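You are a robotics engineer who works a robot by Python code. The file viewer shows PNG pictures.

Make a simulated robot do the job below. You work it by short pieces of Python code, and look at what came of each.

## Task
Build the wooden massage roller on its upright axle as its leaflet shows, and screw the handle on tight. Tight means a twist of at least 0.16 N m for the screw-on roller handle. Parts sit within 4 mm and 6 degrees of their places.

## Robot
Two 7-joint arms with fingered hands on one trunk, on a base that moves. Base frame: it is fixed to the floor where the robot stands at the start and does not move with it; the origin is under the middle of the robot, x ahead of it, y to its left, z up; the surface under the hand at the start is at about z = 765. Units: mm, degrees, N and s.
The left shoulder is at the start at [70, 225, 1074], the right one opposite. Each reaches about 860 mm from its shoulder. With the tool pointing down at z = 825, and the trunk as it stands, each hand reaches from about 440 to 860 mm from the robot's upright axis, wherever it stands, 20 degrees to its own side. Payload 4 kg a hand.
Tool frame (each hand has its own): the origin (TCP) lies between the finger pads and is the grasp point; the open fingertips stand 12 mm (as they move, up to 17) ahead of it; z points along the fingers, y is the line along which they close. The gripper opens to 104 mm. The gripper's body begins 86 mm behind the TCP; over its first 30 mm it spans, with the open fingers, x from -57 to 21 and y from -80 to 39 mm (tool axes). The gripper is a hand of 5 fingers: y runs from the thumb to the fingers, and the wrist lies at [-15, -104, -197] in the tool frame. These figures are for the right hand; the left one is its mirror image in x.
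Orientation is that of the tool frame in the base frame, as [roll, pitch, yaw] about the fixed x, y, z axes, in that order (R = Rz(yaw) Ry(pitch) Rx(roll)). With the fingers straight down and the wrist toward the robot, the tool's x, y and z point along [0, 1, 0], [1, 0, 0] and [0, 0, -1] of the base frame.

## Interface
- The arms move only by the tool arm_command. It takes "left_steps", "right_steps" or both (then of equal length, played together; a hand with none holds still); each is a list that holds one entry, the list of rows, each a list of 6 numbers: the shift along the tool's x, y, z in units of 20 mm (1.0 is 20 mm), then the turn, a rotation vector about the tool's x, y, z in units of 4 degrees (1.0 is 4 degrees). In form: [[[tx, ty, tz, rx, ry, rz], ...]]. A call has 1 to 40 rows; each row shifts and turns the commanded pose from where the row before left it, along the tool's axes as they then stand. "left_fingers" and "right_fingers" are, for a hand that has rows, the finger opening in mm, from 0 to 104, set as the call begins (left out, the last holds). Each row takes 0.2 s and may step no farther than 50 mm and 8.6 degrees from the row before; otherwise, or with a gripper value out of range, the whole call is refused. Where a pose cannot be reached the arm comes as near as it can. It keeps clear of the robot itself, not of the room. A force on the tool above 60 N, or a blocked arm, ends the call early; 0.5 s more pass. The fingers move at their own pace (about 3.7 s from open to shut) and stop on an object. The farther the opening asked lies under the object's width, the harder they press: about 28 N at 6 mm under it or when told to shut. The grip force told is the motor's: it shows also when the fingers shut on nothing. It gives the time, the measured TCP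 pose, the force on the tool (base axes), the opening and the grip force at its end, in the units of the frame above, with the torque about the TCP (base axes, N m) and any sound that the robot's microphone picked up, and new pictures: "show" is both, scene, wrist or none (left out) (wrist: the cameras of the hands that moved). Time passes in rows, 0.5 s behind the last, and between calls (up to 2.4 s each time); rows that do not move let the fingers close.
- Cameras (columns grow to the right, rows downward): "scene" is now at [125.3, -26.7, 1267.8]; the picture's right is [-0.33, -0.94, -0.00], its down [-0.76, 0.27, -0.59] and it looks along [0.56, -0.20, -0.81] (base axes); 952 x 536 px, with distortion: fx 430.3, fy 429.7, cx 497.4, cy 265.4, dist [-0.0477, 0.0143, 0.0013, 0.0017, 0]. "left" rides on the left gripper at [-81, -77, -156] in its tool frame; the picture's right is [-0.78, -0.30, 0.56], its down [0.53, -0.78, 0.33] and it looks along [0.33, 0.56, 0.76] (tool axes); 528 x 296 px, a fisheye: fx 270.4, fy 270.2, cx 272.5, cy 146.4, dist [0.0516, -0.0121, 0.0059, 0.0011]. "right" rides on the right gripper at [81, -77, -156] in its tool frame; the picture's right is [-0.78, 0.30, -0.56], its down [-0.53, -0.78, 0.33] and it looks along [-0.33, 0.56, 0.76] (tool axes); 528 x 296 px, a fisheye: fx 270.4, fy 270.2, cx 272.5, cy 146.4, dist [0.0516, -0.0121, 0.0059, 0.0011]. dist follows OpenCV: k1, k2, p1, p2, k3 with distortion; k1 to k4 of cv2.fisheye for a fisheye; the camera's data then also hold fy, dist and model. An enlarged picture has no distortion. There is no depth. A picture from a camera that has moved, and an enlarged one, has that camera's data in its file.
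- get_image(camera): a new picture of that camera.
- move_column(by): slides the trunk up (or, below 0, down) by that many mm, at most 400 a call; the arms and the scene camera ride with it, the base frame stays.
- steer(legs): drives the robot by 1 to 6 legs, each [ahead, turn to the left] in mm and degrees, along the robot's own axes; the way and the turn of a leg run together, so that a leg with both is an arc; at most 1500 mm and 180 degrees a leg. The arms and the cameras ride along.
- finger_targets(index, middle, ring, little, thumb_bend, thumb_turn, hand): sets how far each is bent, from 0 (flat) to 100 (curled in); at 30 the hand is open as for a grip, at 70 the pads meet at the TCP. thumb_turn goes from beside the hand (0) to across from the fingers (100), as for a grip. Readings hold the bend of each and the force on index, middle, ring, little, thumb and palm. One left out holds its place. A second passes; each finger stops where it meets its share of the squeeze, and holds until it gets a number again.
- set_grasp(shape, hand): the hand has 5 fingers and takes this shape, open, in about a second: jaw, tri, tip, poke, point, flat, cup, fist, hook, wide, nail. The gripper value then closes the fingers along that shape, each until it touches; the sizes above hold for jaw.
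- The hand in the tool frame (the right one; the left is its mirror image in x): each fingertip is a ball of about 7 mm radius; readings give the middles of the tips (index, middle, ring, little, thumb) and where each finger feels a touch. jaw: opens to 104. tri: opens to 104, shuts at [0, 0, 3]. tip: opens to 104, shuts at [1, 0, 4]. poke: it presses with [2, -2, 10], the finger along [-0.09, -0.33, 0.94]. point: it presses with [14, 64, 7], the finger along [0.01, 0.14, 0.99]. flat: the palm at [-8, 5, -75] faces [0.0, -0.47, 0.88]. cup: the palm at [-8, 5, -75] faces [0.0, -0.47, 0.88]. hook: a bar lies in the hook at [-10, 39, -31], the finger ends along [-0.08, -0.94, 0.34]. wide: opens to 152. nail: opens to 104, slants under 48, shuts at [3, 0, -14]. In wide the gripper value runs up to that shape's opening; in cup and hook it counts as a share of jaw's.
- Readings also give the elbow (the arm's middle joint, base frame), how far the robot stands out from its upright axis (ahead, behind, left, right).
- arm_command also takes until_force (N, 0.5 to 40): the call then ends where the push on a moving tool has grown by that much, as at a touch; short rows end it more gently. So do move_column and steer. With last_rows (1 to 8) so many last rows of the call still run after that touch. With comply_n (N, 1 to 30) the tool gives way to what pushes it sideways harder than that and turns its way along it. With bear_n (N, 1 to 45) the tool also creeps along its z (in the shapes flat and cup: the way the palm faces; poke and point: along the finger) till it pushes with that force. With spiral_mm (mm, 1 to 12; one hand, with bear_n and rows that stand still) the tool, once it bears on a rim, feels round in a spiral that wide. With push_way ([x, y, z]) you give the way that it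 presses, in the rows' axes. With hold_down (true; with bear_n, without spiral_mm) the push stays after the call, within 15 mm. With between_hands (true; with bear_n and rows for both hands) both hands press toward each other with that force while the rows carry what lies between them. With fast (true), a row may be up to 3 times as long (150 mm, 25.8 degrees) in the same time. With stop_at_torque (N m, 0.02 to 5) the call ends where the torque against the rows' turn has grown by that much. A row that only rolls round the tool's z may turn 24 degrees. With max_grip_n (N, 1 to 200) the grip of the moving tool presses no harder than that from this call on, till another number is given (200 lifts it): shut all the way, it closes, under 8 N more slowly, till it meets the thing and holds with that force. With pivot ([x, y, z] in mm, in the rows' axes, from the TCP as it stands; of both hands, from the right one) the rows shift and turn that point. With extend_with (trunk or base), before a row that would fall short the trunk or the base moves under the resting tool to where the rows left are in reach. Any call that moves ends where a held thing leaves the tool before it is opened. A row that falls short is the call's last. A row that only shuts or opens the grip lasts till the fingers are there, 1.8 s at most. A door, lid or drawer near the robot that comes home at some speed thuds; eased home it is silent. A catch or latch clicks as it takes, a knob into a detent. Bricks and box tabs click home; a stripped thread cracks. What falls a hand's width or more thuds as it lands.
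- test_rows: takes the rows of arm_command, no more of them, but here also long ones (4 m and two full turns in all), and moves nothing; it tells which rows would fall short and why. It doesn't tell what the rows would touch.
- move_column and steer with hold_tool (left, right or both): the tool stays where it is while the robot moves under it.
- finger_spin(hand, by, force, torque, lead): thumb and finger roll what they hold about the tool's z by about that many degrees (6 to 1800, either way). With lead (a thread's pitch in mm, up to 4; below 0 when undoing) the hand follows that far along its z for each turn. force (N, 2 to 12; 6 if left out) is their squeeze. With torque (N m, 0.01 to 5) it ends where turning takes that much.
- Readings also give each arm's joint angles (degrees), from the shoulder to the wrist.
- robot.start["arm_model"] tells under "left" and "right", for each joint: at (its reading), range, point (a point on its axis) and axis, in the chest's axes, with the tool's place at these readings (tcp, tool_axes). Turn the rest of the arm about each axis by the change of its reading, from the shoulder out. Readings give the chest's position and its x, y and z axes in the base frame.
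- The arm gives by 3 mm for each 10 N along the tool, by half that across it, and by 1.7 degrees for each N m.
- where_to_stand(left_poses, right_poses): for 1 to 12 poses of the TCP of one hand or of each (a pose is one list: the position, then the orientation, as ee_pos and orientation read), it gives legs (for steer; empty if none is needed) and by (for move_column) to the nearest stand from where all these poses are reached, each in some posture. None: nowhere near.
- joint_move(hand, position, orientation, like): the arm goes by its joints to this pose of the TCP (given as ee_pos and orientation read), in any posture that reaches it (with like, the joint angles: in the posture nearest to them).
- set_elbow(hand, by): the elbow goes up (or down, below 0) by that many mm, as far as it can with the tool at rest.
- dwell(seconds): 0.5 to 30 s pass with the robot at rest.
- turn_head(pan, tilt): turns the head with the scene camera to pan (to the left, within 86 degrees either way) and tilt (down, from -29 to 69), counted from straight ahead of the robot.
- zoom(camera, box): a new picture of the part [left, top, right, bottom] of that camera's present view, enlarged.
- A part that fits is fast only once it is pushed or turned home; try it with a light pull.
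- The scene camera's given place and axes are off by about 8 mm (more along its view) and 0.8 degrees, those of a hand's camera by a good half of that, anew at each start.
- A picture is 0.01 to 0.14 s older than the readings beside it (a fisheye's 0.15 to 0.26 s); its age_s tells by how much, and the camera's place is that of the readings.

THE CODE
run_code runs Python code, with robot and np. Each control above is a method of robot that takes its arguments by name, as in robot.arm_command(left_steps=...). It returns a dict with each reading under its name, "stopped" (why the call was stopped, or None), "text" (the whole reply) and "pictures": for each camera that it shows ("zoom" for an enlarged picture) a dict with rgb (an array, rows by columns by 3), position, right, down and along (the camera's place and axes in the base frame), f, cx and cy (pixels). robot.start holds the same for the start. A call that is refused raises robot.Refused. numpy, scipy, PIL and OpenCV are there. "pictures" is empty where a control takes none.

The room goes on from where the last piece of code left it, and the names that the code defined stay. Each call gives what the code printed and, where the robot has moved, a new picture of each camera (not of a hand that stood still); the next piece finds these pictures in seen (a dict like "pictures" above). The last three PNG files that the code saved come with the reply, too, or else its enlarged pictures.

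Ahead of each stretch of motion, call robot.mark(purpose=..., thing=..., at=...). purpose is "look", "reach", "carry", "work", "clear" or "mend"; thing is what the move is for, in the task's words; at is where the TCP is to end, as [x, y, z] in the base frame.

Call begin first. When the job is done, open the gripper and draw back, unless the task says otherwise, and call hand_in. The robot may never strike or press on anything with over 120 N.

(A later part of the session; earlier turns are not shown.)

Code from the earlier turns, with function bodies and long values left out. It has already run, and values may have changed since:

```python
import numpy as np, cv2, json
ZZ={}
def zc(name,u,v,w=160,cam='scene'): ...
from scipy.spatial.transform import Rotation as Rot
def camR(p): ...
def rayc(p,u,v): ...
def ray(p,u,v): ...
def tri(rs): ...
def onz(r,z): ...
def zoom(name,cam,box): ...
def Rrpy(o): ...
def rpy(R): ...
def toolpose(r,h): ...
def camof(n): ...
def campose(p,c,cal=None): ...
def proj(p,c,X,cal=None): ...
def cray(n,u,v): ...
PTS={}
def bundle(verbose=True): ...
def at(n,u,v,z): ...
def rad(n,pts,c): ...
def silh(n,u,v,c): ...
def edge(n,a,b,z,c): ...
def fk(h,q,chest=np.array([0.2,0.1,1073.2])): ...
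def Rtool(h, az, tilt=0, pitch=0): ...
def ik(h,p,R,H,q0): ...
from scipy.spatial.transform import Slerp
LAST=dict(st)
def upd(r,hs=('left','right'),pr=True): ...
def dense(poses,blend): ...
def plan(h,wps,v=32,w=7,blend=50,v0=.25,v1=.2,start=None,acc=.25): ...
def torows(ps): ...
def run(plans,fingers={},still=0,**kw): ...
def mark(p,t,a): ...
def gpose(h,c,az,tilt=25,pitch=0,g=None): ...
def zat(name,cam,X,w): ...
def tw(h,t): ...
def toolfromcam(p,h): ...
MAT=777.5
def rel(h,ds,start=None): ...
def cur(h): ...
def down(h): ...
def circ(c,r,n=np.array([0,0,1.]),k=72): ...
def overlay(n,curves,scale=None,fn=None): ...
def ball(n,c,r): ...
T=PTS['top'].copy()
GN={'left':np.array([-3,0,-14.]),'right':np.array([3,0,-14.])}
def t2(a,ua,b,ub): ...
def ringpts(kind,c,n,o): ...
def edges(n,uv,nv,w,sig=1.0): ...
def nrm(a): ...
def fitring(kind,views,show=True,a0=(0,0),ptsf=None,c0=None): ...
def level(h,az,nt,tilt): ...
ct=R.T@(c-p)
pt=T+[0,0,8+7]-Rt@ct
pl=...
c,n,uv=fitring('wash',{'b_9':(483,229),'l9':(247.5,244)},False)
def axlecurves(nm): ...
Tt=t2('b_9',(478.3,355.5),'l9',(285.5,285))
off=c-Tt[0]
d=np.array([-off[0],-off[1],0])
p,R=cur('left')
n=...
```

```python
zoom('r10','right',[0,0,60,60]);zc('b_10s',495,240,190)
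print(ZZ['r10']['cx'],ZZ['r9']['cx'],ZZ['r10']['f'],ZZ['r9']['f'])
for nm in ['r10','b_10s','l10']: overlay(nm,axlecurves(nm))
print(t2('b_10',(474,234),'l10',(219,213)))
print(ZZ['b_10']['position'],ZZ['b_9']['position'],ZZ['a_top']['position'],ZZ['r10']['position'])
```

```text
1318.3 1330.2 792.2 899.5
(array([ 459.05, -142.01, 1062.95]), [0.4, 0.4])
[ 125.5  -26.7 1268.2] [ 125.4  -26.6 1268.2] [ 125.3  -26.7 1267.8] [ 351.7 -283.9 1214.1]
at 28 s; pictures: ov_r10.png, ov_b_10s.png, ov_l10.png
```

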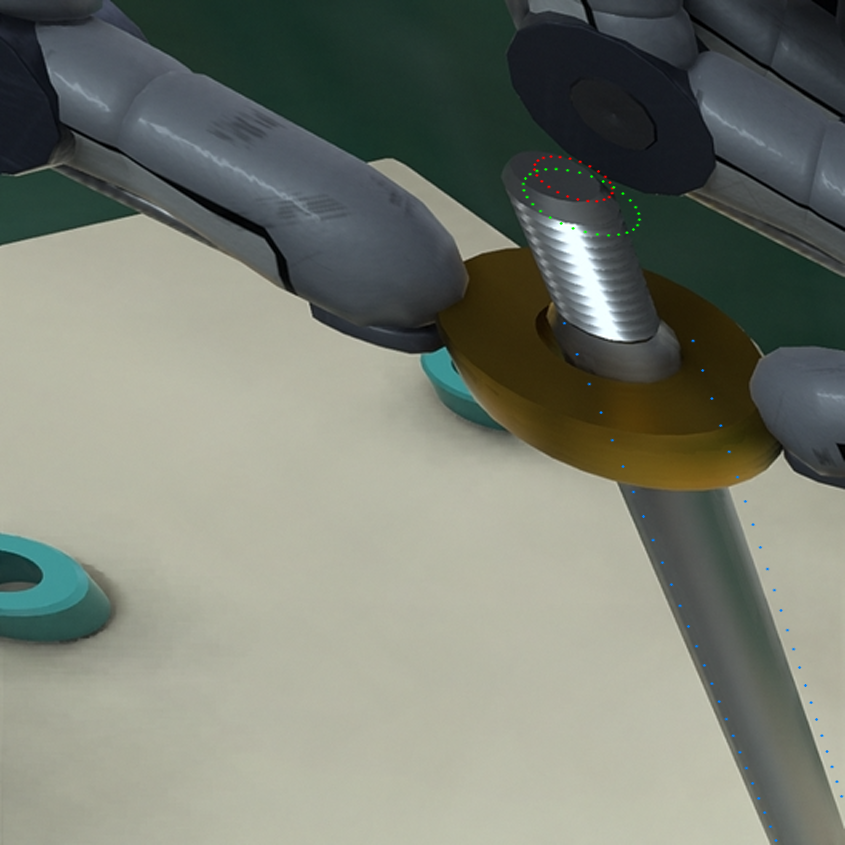

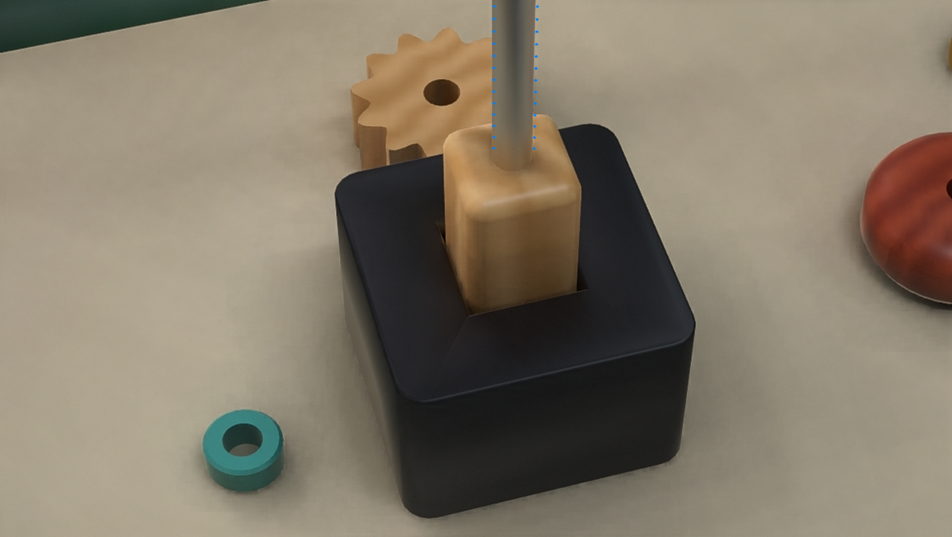

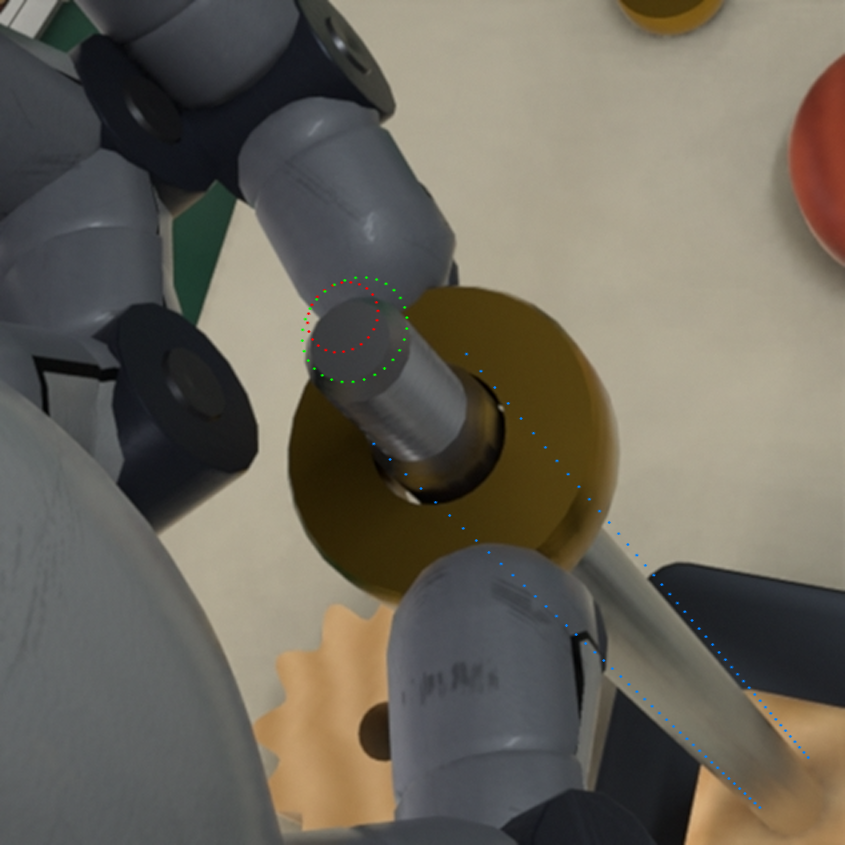

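```python
def slide(h,ct,dz,dxy=(0,0),dtilt=0,over=35,dyaw=0):
    p,R=cur(h);c=p+R@ct;out=[(p,R)];s=0;sg=1 if h=='right' else -1
    for d in dz:
        s+=d;f=min(1,s/over);Rn=Rot.from_euler('z',dyaw*f,degrees=True).as_matrix()@R@Rot.from_euler('y',sg*dtilt*f,degrees=True).as_matrix()
        out.append((c+[dxy[0]*f,dxy[1]*f,-s]-Rn@ct,Rn))
    return out
r=run({'left':slide('left',ct,[4.9]*32+[2,1.2,1,1,1],(1.3,-.9),5)},until_force=3)
p,R=cur('left');print(p,p+R@ct)
zat('b_11','scene',p+R@ct,140);zat('b_11t','scene',T-[0,0,80],260)
```

```text
rows 37
t 35.6 stopped: None {'left_touch': [[-0.8, 13.4, -11.2], None, None, None, [-0.4, -13.9, -11.6]], "left joints allow a turn about the tool's z of": [90.0, -120.0]}
  left [460.1, -145.8, 866.0] [-177.7, 23.6, 30.9] F [-1.1, 0.0, 1.6] T [-0.02, 0.01, -0.01] w 20.6 g 2.7 ff [5.3, 0.0, 0.0, 0.0, 4.0, 0.0]
   tips [[-2.5, 16.6, -14.5], [8.8, -2.5, -53.9], [25.6, -5.9, -60.7], [36.2, -6.7, -66.7], [-3.2, -19.8, -15.5]] q [64.3, 7.8, -61.9, 88.9, 75.5, -72.4, 18.2] chest 1073.6
[ 459.17 -144.57  865.85] [ 461.61 -142.76  879.75]
at 36 s; pictures: scene, left, 131_zoom.png, 133_zoom.png
```

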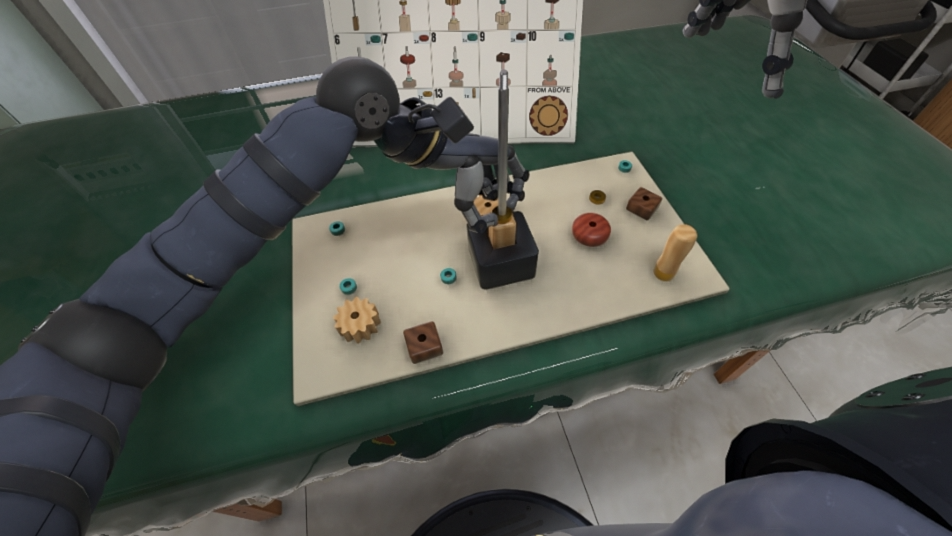

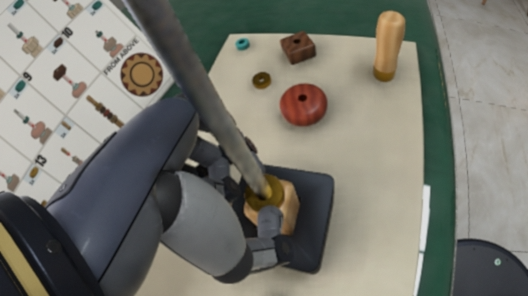

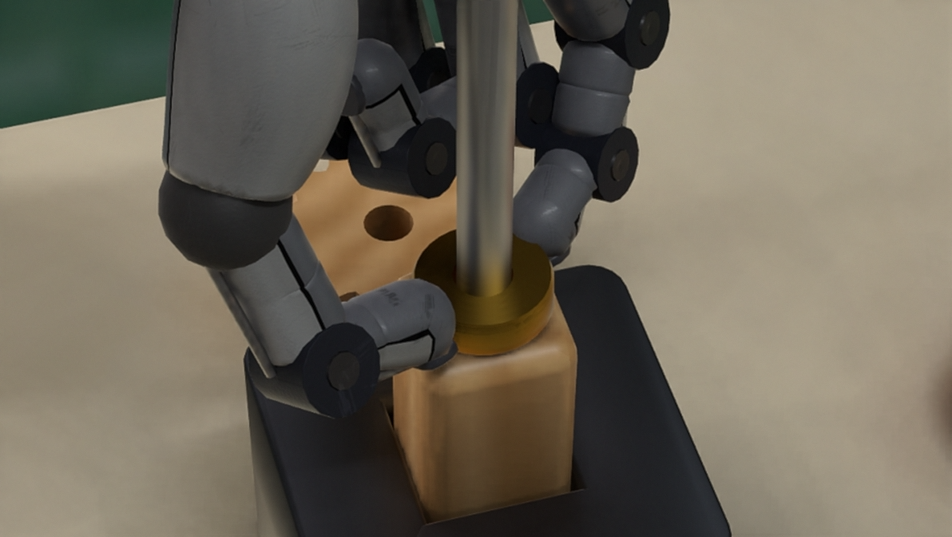

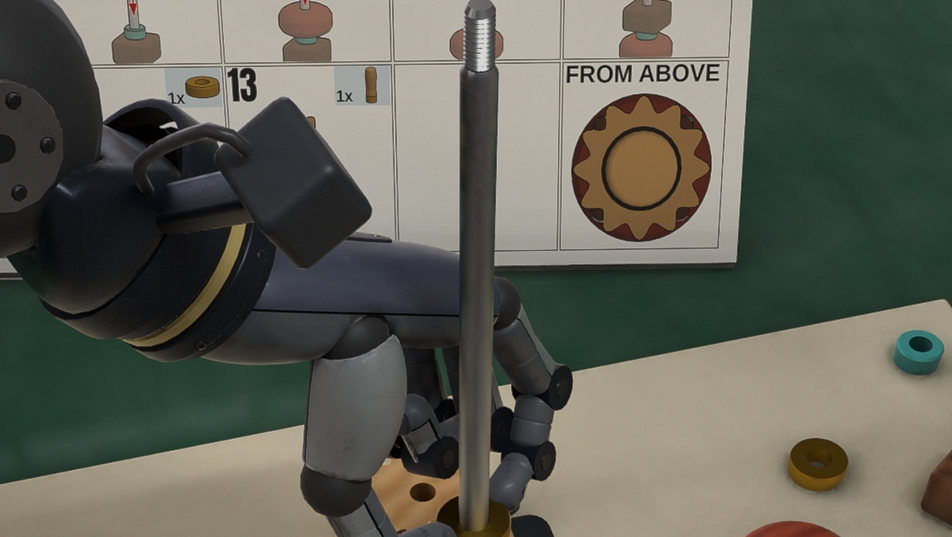

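```python
def side(h):
    R=cur(h)[1];x=R[:,0]*(1 if h=='left' else -1);x[2]=0;return x/np.linalg.norm(x)
def release(h,thing,opening,dist=45,wait=3,up=6):
    p,R=cur(h);tg=p+side(h)*dist+[0,0,up];mark('clear',thing,tg)
    pl=plan(h,[(tg,R)],v=20,v0=.2,v1=.5,start=(p,R));return run({h:[pl[0]]*wait+pl},{h:opening})
r=release('left','brass washer',38)
tg=gpose('left',[*PTS['tealFL'][:2],MAT+8+12],-45,20,g=GN['left'])
mark('reach','teal spacer',tg[0]-[0,0,12])
p,R=cur('left')
r=run({'left':plan('left',[(tg[0]+[-8,-25,60],tg[1]),tg],blend=50)},{'left':34})
print(cur('left')[0],tg[0])
zc('c_1',495,240,190);zc('c_1t',505,95)
```

```text
rows 8
t 38.5 stopped: None {"left joints allow a turn about the tool's z of": [80.0, -130.0]}
  left [497.5, -122.3, 870.6] [-177.5, 23.6, 31.1] F [-0.1, 1.8, -0.4] T [-0.04, 0.02, -0.01] w 39.4 g 0.1 ff [0.0, 0.1, 0.1, 0.0, 0.1, 0.1]
   tips [[-0.6, 25.8, -14.1], [9.3, -4.3, -48.3], [25.0, -7.2, -55.8], [36.2, -8.2, -62.1], [-1.2, -27.0, -14.6]] q [65.9, 8.9, -59.4, 82.5, 79.3, -73.9, 10.9] chest 1073.6
rows 11
t 41.2 stopped: None {"left joints allow a turn about the tool's z of": [60.0, -150.0]}
  left [596.3, 69.5, 782.2] [-179.9, 20.2, 44.9] F [1.3, 0.8, 0.3] T [-0.02, 0.03, -0.04] w 33.8 g 0.1 ff [0.0, 0.0, 0.1, 0.0, 0.1, 0.0]
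   tips [[-1.8, 24.0, -13.5], [9.3, -4.3, -48.3], [25.6, -7.2, -54.9], [36.2, -8.2, -62.1], [-0.4, -24.1, -14.7]] q [56.1, 28.8, -53.1, 77.9, 80.5, -65.6, -5.0] chest 1074.6
[594.02  70.52 782.72] [594.28  69.59 783.32]
at 41 s; pictures: scene, left, 142_zoom.png, 143_zoom.png
```

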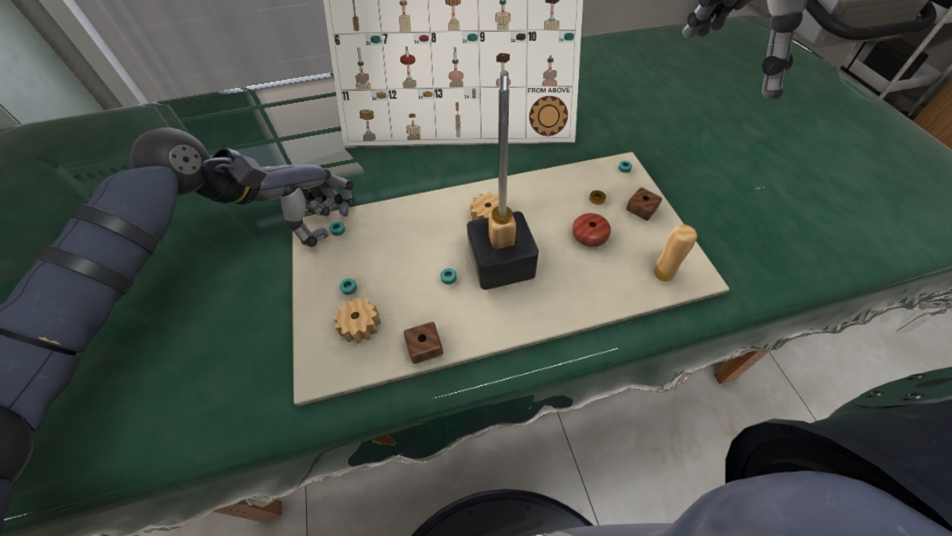

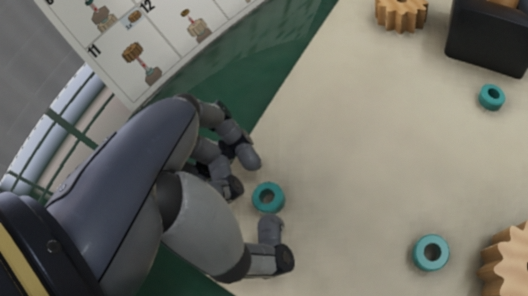

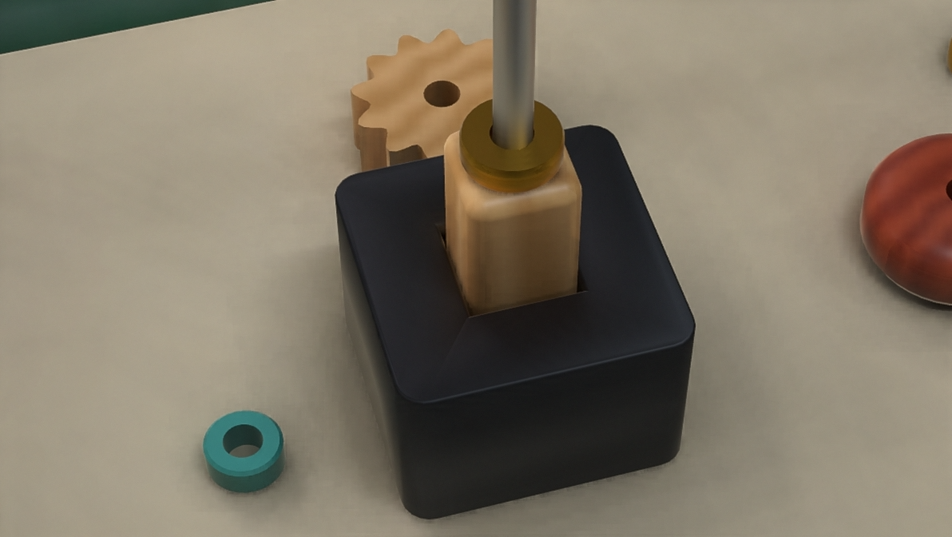

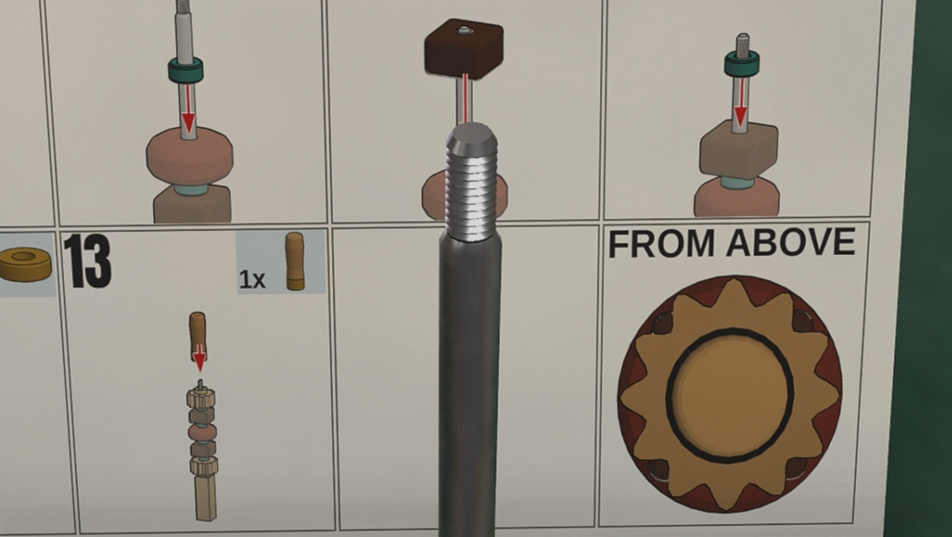

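```python
print(proj(ZZ['c_1t'],'scene',T),silh('c_1',513,134,T))
tg=gpose('right',[*PTS['gearF'][:2],812],53.3,25)
mark('reach','toothed wheel',tg[0]-[0,0,21])
r=upd(robot.set_grasp(shape='tip',hand='right'),('right',))
pl=plan('right',[(tg[0]+[10,-25,75],tg[1]),tg],blend=60)
t=robot.test_rows(right_steps=[torows(pl)])['text'];print(t)
if t.startswith('every row'):
    r=run({'right':pl},{'right':66})
    zat('c_2','scene',PTS['gearF']+[0,0,5],130);zat('r2','right',PTS['gearF'],170)
    p,R=cur('right');print(p,tg[0]);tips=np.array(r['right_fingertips'])[[0,4]]
    for n in ['c_2','r2']: print(n,proj(ZZ[n],camof(n),np.vstack([p+tips@R.T,PTS['gearF']])))
```

```text
[471.66 132.88] (-0.17, 878.4)
t 42.1 stopped: None {}
  right [429.9, -365.4, 1058.9] [-179.9, -0.1, 90.1] F [0.5, -0.2, -1.1] T [0.01, 0.02, 0.01] w 99.0 g 0.1 ff [0.0, 0.1, 0.0, 0.1, 0.0, 0.0]
   tips [[0.4, 58.1, 3.2], [-8.9, -3.0, -42.8], [-24.5, -7.1, -51.7], [-36.7, -9.6, -54.8], [0.3, -58.5, 1.8]] q [16.1, 122.2, 0.8, 121.1, 107.3, -56.4, 32.2] chest 1074.6
right hand would fall short: row 12, 13, 14 (row 12: joint 1, 5 at its end (1 is at the shoulder); short by 4.0 mm and 0.0 degrees; another posture of the arm reaches the last pose; with extend_with the robot looks for a place from which the rows are in reach)
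right fingertips at the last pose, as now bent (base frame): [[587.0, -108.0, 813.0], [572.0, -174.0, 851.0], [585.0, -188.0, 853.0], [593.0, -196.0, 851.0], [517.0, -202.0, 814.0]]
at 42 s; pictures: scene, right
```

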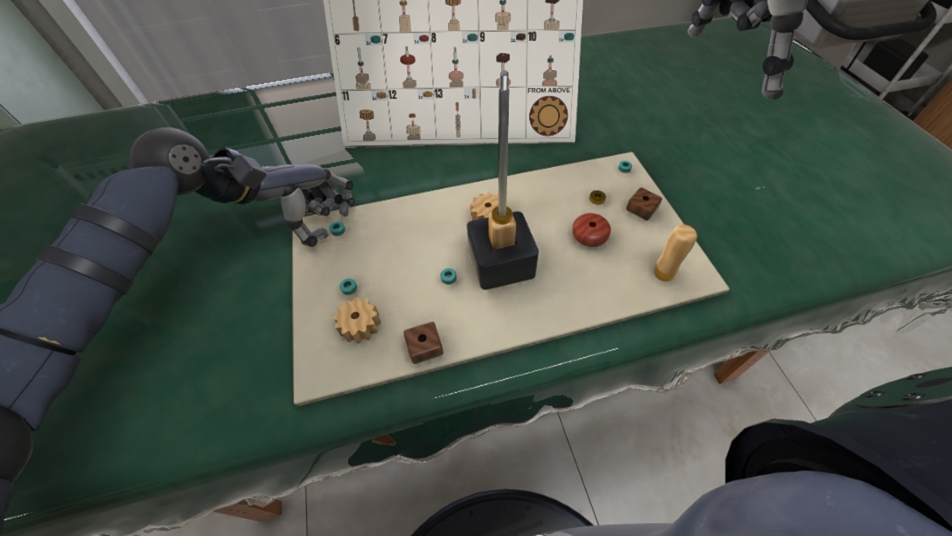

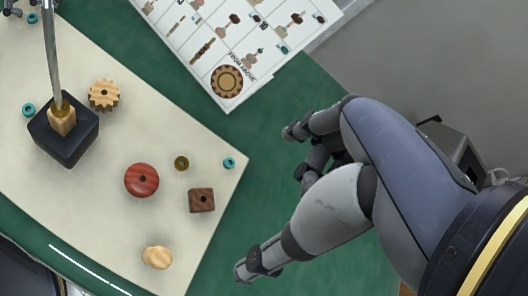

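```python
q0=np.array(LAST['right_joint angles'])
HP=np.array([[0,60,3],[0,-62,3],[81,-77,-156],[24,35,-80],[-15,-104,-197],[-58,30,-40]])
for wp in [tg[0]+[10,-25,75],tg[0]+[10,-70,100]]:
    q1,e,el=ik('right',wp,tg[1],1074.6,np.array([60,45,-50,80,90,-70,0.]));print(wp,q1,e,el)
    for s in np.linspace(0,1,9):
        a,b,pts,_=fk('right',q0+(q1-q0)*s);X=a+HP@b.T
        print(round(s,2),a.round(0),rpy(b).round(0),pts[3].round(0),np.linalg.norm(X[:,:2]-T[:2],axis=1).round(0))
```

```text
[ 561.57 -179.01  890.41] [ 68.95  45.4  -57.92  80.   107.31 -76.98 -16.34] 0.000570278567175645 [ 301.15 -447.94  997.06]
0.0 [ 430. -366. 1057.] [180.  -0.  90.] [  40. -504. 1248.] [224. 241. 177. 198. 273. 280.]
0.12 [ 439. -396. 1043.] [180.  -7.  90.] [  40. -530. 1196.] [256. 266. 215. 239. 317. 316.]
0.25 [ 451. -411. 1018.] [180. -13.  92.] [  53. -547. 1143.] [270. 278. 243. 263. 349. 333.]
0.38 [ 468. -408.  986.] [-180.  -19.   96.] [  78. -555. 1094.] [266. 276. 257. 268. 363. 332.]
0.5 [ 490. -387.  954.] [-179.  -23.  102.] [ 113. -552. 1052.] [245. 257. 252. 254. 359. 313.]
0.62 [ 513. -348.  927.] [-180.  -27.  111.] [ 157. -539. 1019.] [212. 226. 231. 225. 337. 280.]
0.75 [ 534. -298.  906.] [180. -28. 121.] [ 205. -517.  999.] [175. 186. 196. 188. 301. 241.]
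0.88 [ 551. -240.  894.] [179. -27. 132.] [ 255. -486.  991.] [146. 143. 152. 153. 257. 205.]
1.0 [ 562. -179.  889.] [180. -25. 143.] [ 301. -448.  996.] [137. 106. 105. 133. 212. 183.]
[ 561.57 -224.01  915.41] [ 72.37  49.17 -58.48  76.86 111.56 -81.24 -20.34] 0.00252070388355576 [ 290.94 -463.39 1015.44]
0.0 [ 430. -366. 1057.] [180.  -0.  90.] [  40. -504. 1248.] [224. 241. 177. 198. 273. 280.]
0.12 [ 437. -399. 1047.] [180.  -6.  90.] [  38. -529. 1198.] [259. 269. 217. 242. 319. 318.]
0.25 [ 447. -418. 1025.] [-180.  -13.   91.] [  49. -546. 1148.] [276. 286. 249. 269. 354. 340.]
0.38 [ 463. -419.  997.] [-179.  -18.   96.] [  72. -554. 1101.] [276. 287. 266. 277. 373. 342.]
0.5 [ 483. -403.  968.] [-179.  -23.  102.] [ 107. -553. 1061.] [259. 274. 267. 267. 374. 327.]
0.62 [ 506. -371.  943.] [-179.  -26.  111.] [ 149. -543. 1031.] [229. 249. 252. 243. 358. 299.]
0.75 [ 528. -328.  925.] [180. -28. 121.] [ 196. -524. 1012.] [193. 215. 224. 209. 329. 263.]
0.88 [ 547. -277.  916.] [179. -27. 132.] [ 245. -497. 1007.] [160. 178. 187. 173. 291. 228.]
1.0 [ 562. -224.  914.] [180. -25. 143.] [ 291. -463. 1014.] [140. 144. 146. 145. 251. 201.]
at 42 s; pictures: none, as the robot has not moved
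```

```python
wp=tg[0]+[12,-40,85]
q1,e,el=ik('right',wp,tg[1],1074.6,np.array([60,45,-50,80,90,-70,0.]))
r=upd(robot.joint_move(hand='right',position=[float(x) for x in wp],orientation=[float(x) for x in rpy(tg[1])],like=[float(x) for x in q1]),('right',))
assert r['stopped'] is None
def go(h,pl,f=None,**kw):
    t=robot.test_rows(**{h+'_steps':[torows(pl)]})['text']
    assert t.startswith('every row'),t
    return run({h:pl},{} if f is None else {h:f},**kw)
r=go('right',plan('right',[(tg[0]+[0,0,30],tg[1]),tg],blend=30,v=22),66)
zat('c_2','scene',PTS['gearF']+[0,0,5],130);zat('r2','right',PTS['gearF'],170)
p,R=cur('right');print(p,tg[0]);tips=np.array(r['right_fingertips'])[[0,4]]
for n in ['c_2','r2']: print(n,proj(ZZ[n],camof(n),np.vstack([p+tips@R.T,PTS['gearF']])))
```

```text
t 45.1 stopped: None {}
  right [563.3, -193.8, 899.0] [179.9, -24.9, 143.3] F [0.7, 0.8, 0.1] T [-0.03, 0.03, 0.02] w 98.8 g 0.0 ff [0.0, 0.0, 0.0, 0.0, 0.0, 0.0]
   tips [[-0.1, 58.1, 2.6], [-9.0, -4.4, -46.9], [-25.5, -8.0, -55.1], [-37.0, -7.6, -62.1], [-0.1, -60.0, 2.6]] q [68.0, 45.5, -53.9, 78.8, 106.3, -80.3, -17.1] chest 1073.9
rows 8
t 47.2 stopped: None {"right joints allow a turn about the tool's z of": [180.0, -70.0]}
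  right [554.3, -154.2, 816.4] [-179.7, -24.8, 143.0] F [0.0, 0.1, -0.6] T [0.0, 0.0, -0.01] w 66.0 g 0.0 ff [0.0, 0.0, 0.0, 0.0, 0.0, 0.1]
   tips [[0.3, 40.3, 4.4], [-9.0, -4.4, -46.9], [-25.0, -7.3, -54.7], [-35.7, -8.2, -61.9], [-0.4, -41.2, 3.0]] q [59.5, 42.7, -56.1, 81.6, 101.1, -71.5, -17.5] chest 1073.9
[ 554.05 -154.86  816.67] [ 551.57 -154.01  815.41]
c_2 [[291.75 196.59]
 [670.86 274.75]
 [476.86 286.21]]
r2 [[324.79 107.19]
 [235.97 387.37]
 [266.96 243.92]]
at 47 s; pictures: scene, right, 154_zoom.png, 156_zoom.png
```

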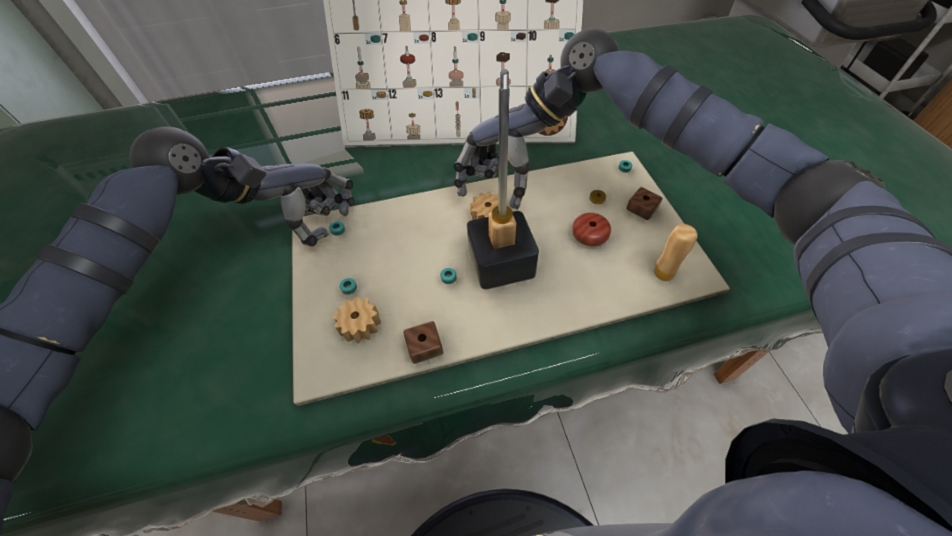

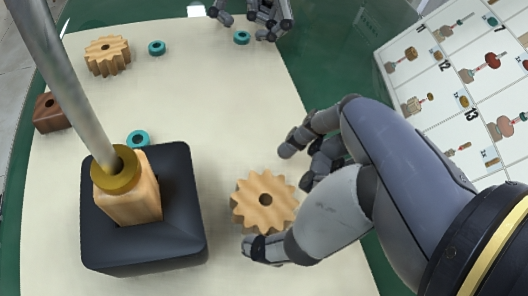

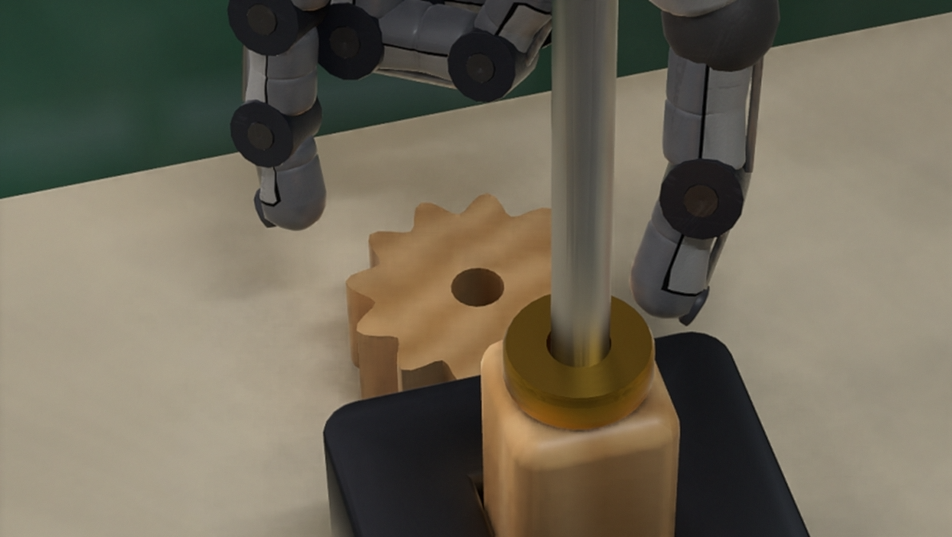

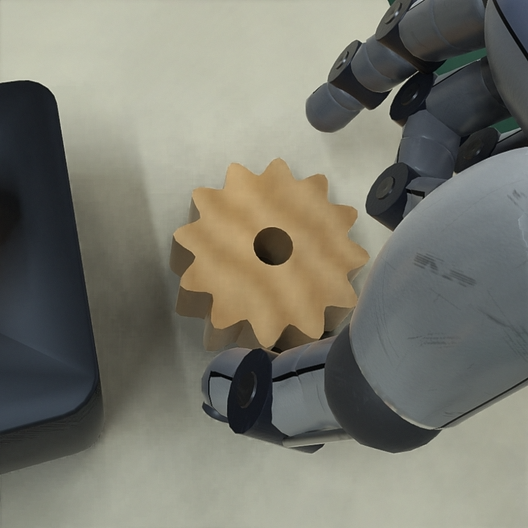

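```python
EST={}
def meas(h):
    pc=robot.get_image(camera=h)['pictures'][h];a,b=toolfromcam(pc,h);c,d=toolpose(LAST,h)
    return .6*a+.4*c,Rot.from_matrix([b,d]).mean().as_matrix()
def cur(h):
    if h not in EST: EST[h]=meas(h)
    return EST[h][0].copy(),EST[h][1].copy()
_run=run
def run(plans,fingers={},still=0,**kw):
    r=_run(plans,fingers,still,**kw)
    for h,pl in plans.items():
        p,R=meas(h);pe,Re=pl[-1];print('  meas-pred',p-pe)
        if r['stopped'] is None and 'bear_n' not in kw and 'comply_n' not in kw:
            EST[h]=(.7*pe+.3*p,Rot.from_matrix([Re,R]).mean([.7,.3]).as_matrix())
        elif np.linalg.norm((p-pe)[:2])<2.5: EST[h]=(np.r_[.7*pe[:2]+.3*p[:2],p[2]],R)
        else: EST[h]=(p,R)
    return r
U=Rtool('right',53.3);G=t2('c_2',(477.5,286.5),'r2',(273,246));print(G)
p,R=cur('right')
for k,a,b in [('index',(294,198),(328,110)),('thumb',(668,282),(231,391))]:
    X,e=t2('c_2',a,'r2',b);print(k,X,e,U.T@(X-G[0]),R.T@(X-p))
g0=at('r2',273,246,G[0][2])
V=np.array([at('r2',u,v,G[0][2])-g0 for u,v in [(279,158),(322,175),(356,209),(368,257),(323,336),(270,348),(216,326),(181,284),(173,235),(196,189),(234,163)]])
print(np.degrees(np.arctan2(V[:,1],V[:,0]))%30,np.linalg.norm(V,axis=1))
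```

```text
(array([ 551.67, -153.27,  799.67]), [0.2, 0.2])
index [ 577.5  -121.88  811.26] [0.2, 0.2] [ -1.95  40.61 -11.59] [-1.32 40.2   5.03]
thumb [ 527.93 -187.05  812.41] [0.6, 0.6] [ -1.15 -41.27 -12.73] [ -0.43 -41.68   4.59]
[ 7.44  8.48  8.57  7.53 10.13  9.57  7.68  7.01  7.87  5.78  6.15] [27.31 26.96 27.31 26.9  27.26 27.34 26.72 27.01 27.37 26.87 27.09]
at 47 s; pictures: none, as the robot has not moved
```

```python
p,R=cur('right')
r=go('right',plan('right',[(p+U@[1.5,0.1,22.5],R)],v=10))
def shut(h,n,**kw):
    return run({h:[cur(h)]*2},{h:0},max_grip_n=n,**kw)
r=shut('right',8)
zat('c_3','scene',PTS['gearF']+[0,0,5],130);zoom('r3','right',[170,110,340,280])
```

```text
rows 6
t 48.6 stopped: None {"right joints allow a turn about the tool's z of": [180.0, -70.0]}
  right [552.1, -154.0, 793.4] [-179.7, -24.9, 143.0] F [0.2, 0.5, 0.5] T [-0.01, -0.01, 0.01] w 66.0 g 0.0 ff [0.0, 0.0, 0.1, 0.0, 0.0, 0.0]
   tips [[0.3, 40.3, 4.4], [-9.0, -4.4, -46.9], [-25.0, -7.3, -54.7], [-35.7, -8.2, -61.9], [-0.4, -41.2, 3.0]] q [57.3, 42.3, -56.3, 80.7, 100.4, -69.8, -19.4] chest 1073.9
  meas-pred [-1.58 -1.18 -0.55]
rows 1
t 50.1 stopped: None {'left_mean force': [-0.11, -0.09, -0.18], 'right_mean force': [0.2, 0.19, 0.21], 'right_touch': [[0.0, 25.1, 4.8], None, None, None, [0.7, -28.0, 3.1]], "right joints allow a turn about the tool's z of": [180.0, -70.0]}
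  right [552.2, -154.2, 793.5] [-179.7, -24.8, 143.0] F [0.8, 0.5, -0.7] T [-0.02, -0.04, -0.03] w 47.7 g 7.7 ff [7.7, 0.0, 0.0, 0.0, 7.7, 0.0]
   tips [[-0.8, 30.5, 4.1], [-9.0, -3.0, -53.4], [-25.2, -7.3, -60.4], [-35.3, -7.3, -66.4], [-0.2, -33.8, 3.4]] q [57.3, 42.3, -56.3, 80.8, 100.4, -69.8, -19.4] chest 1073.9
  meas-pred [-1.02 -1.   -0.28]
at 50 s; pictures: scene, right, 166_zoom.png, 167_zoom.png
```

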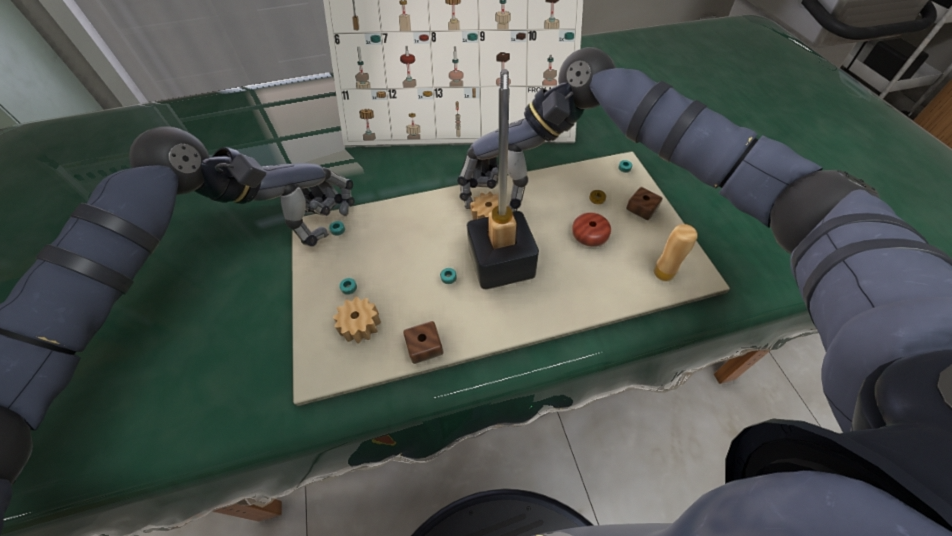

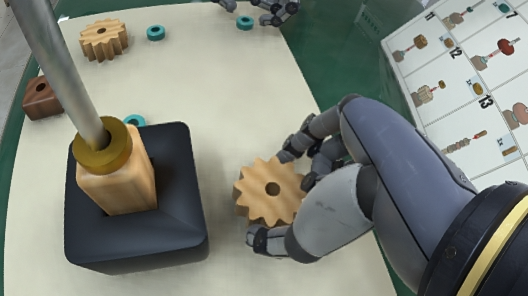

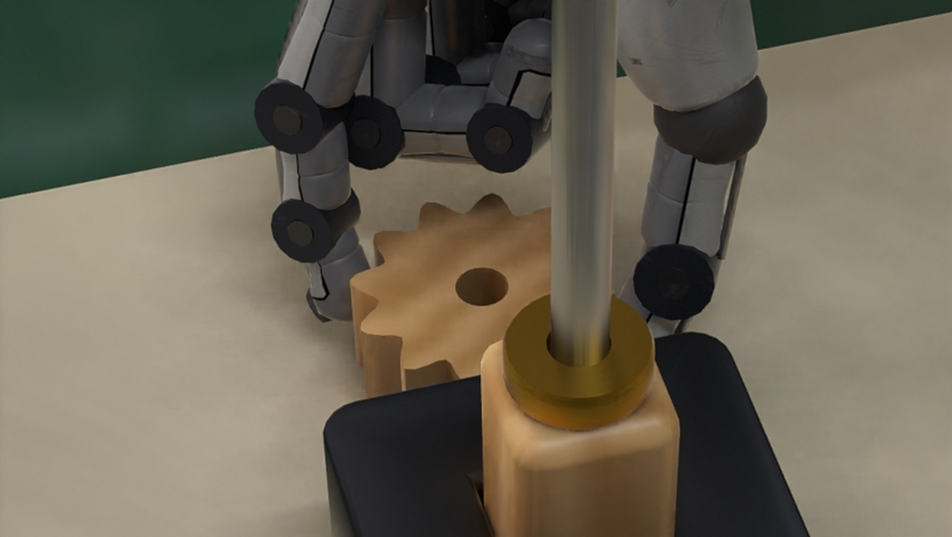

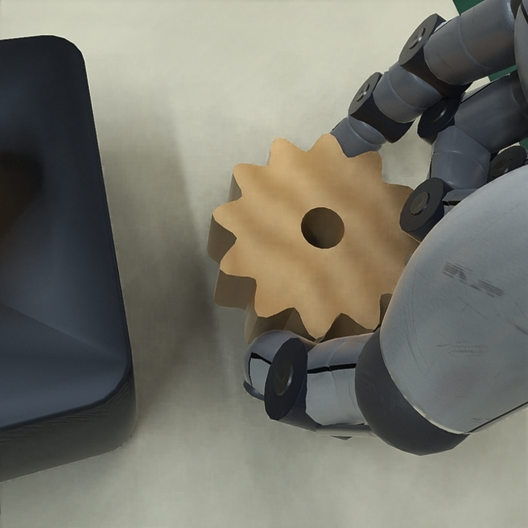

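```python
def handsph(h,w):
    s=1 if h=='right' else -1;a=w/2+7.5
    L=[[0,a,4,8],[0,-a,3,9],[0,a+12,-14,11],[0,-a-18,-15,13],[3,a+22,-38,12],[0,-a-22,-45,15],[0,-a-8,-70,17],[10,30,-80,13],[8,0,-95,13],[6,-25,-110,14],[-12,5,-34,10],[-12,28,-38,10],[-40,20,-42,12],[81,-77,-165,32],[-15,-104,-197,45],[-15,-70,-150,42]]
    L=np.array(L,float);L[:,0]*=s;return L
def clear(h,pl,w,ct=None,R_=0,H_=0):
    L=handsph(h,w);out=[]
    for (pa,Ra),(pb,Rb) in zip(pl[:-1],pl[1:]):
        m=1e9
        for f in (.33,.66,1):
            X=(pa+L[:,:3]@Ra.T)*(1-f)+(pb+L[:,:3]@Rb.T)*f
            d=np.hypot(np.maximum(np.linalg.norm(X[:,:2]-T[:2],axis=1)-5,0),np.maximum(X[:,2]-T[2],0))-L[:,3];m=min(m,d.min())
            if ct is not None:
                c=(pa+Ra@ct)*(1-f)+(pb+Rb@ct)*f;m=min(m,np.hypot(max(np.linalg.norm(c[:2]-T[:2])-5-R_,0),max(c[2]-H_-T[2],0)))
        out.append(round(float(m)))
    return out
def carryplan(h,ct,Rt,H_,R_,w,gap=7,dd=62,up=90,v=30):
    p,R=cur(h);pt=T+[0,0,H_+gap]-Rt@ct;u=p-pt;u[2]=0;u/=np.linalg.norm(u)
    Rm=Slerp([0,1],Rot.from_matrix([R,Rt]))(.15).as_matrix()
    pl=plan(h,[(p+[0,0,up],Rm),(pt+u*dd+[0,0,20],Rt),(pt+[0,0,11],Rt),(pt,Rt)],v=v,blend=[60,28,10],v0=.15,acc=.2,v1=.12)
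    print('clearance',clear(h,pl,w,ct,R_,H_));return pl
G=t2('c_3',(482,286.5),'r3',(322.5,228));pc,Rc=toolfromcam(ZZ['r3'],'right');ct=Rc.T@(G[0]-pc);p,R=cur('right');nt=R.T@[0,0,1.];print(G,ct,nt)
Rt=Rot.from_euler('z',-3.4-7.9,degrees=True).as_matrix()@R
mark('carry','toothed wheel',np.r_[T[:2],902]-Rt@ct)
pl=carryplan('right',ct,Rt,24,27,48)
r=go('right',pl)
zat('c_4','scene',T+[0,0,15],150);zoom('r4','right',[170,110,340,280])
p,R=toolfromcam(ZZ['r4'],'right')
for n in ['c_4','r4']: print(n,proj(ZZ[n],camof(n),np.array([p+R@ct,T])))
```

```text
(array([ 550.22, -154.48,  799.93]), [0.7, 0.7]) [ 3.78  0.27 -5.13] [ 0.42 -0.   -0.91]
clearance [45, 44, 44, 43, 42, 41, 45, 50, 47, 43, 39, 35, 32, 24, 21, 18, 10, 7]
rows 18
t 54.2 stopped: None {'right_touch': [[0.4, 25.4, 4.0], None, None, None, [1.4, -28.2, 3.5]], "right joints allow a turn about the tool's z of": [160.0, -100.0]}
  right [460.6, -145.7, 1088.7] [-179.9, -25.1, 132.1] F [-0.1, 0.9, -0.3] T [-0.02, -0.06, -0.01] w 47.7 g 8.1 ff [7.6, 0.0, 0.0, 0.0, 7.7, 0.0]
   tips [[-0.8, 30.5, 4.1], [-9.3, -1.7, -58.8], [-24.4, -4.7, -65.6], [-36.8, -6.7, -70.6], [-0.2, -33.8, 3.4]] q [85.5, 51.2, -48.4, 103.8, 109.2, -85.5, 24.1] chest 1073.8
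  meas-pred [-1.18 -0.51  0.54]
c_4 [[480.83 159.09]
 [472.89 376.27]]
r4 [[323.85 225.5 ]
 [308.99 266.32]]
at 54 s; pictures: scene, right, 173_zoom.png, 174_zoom.png
```

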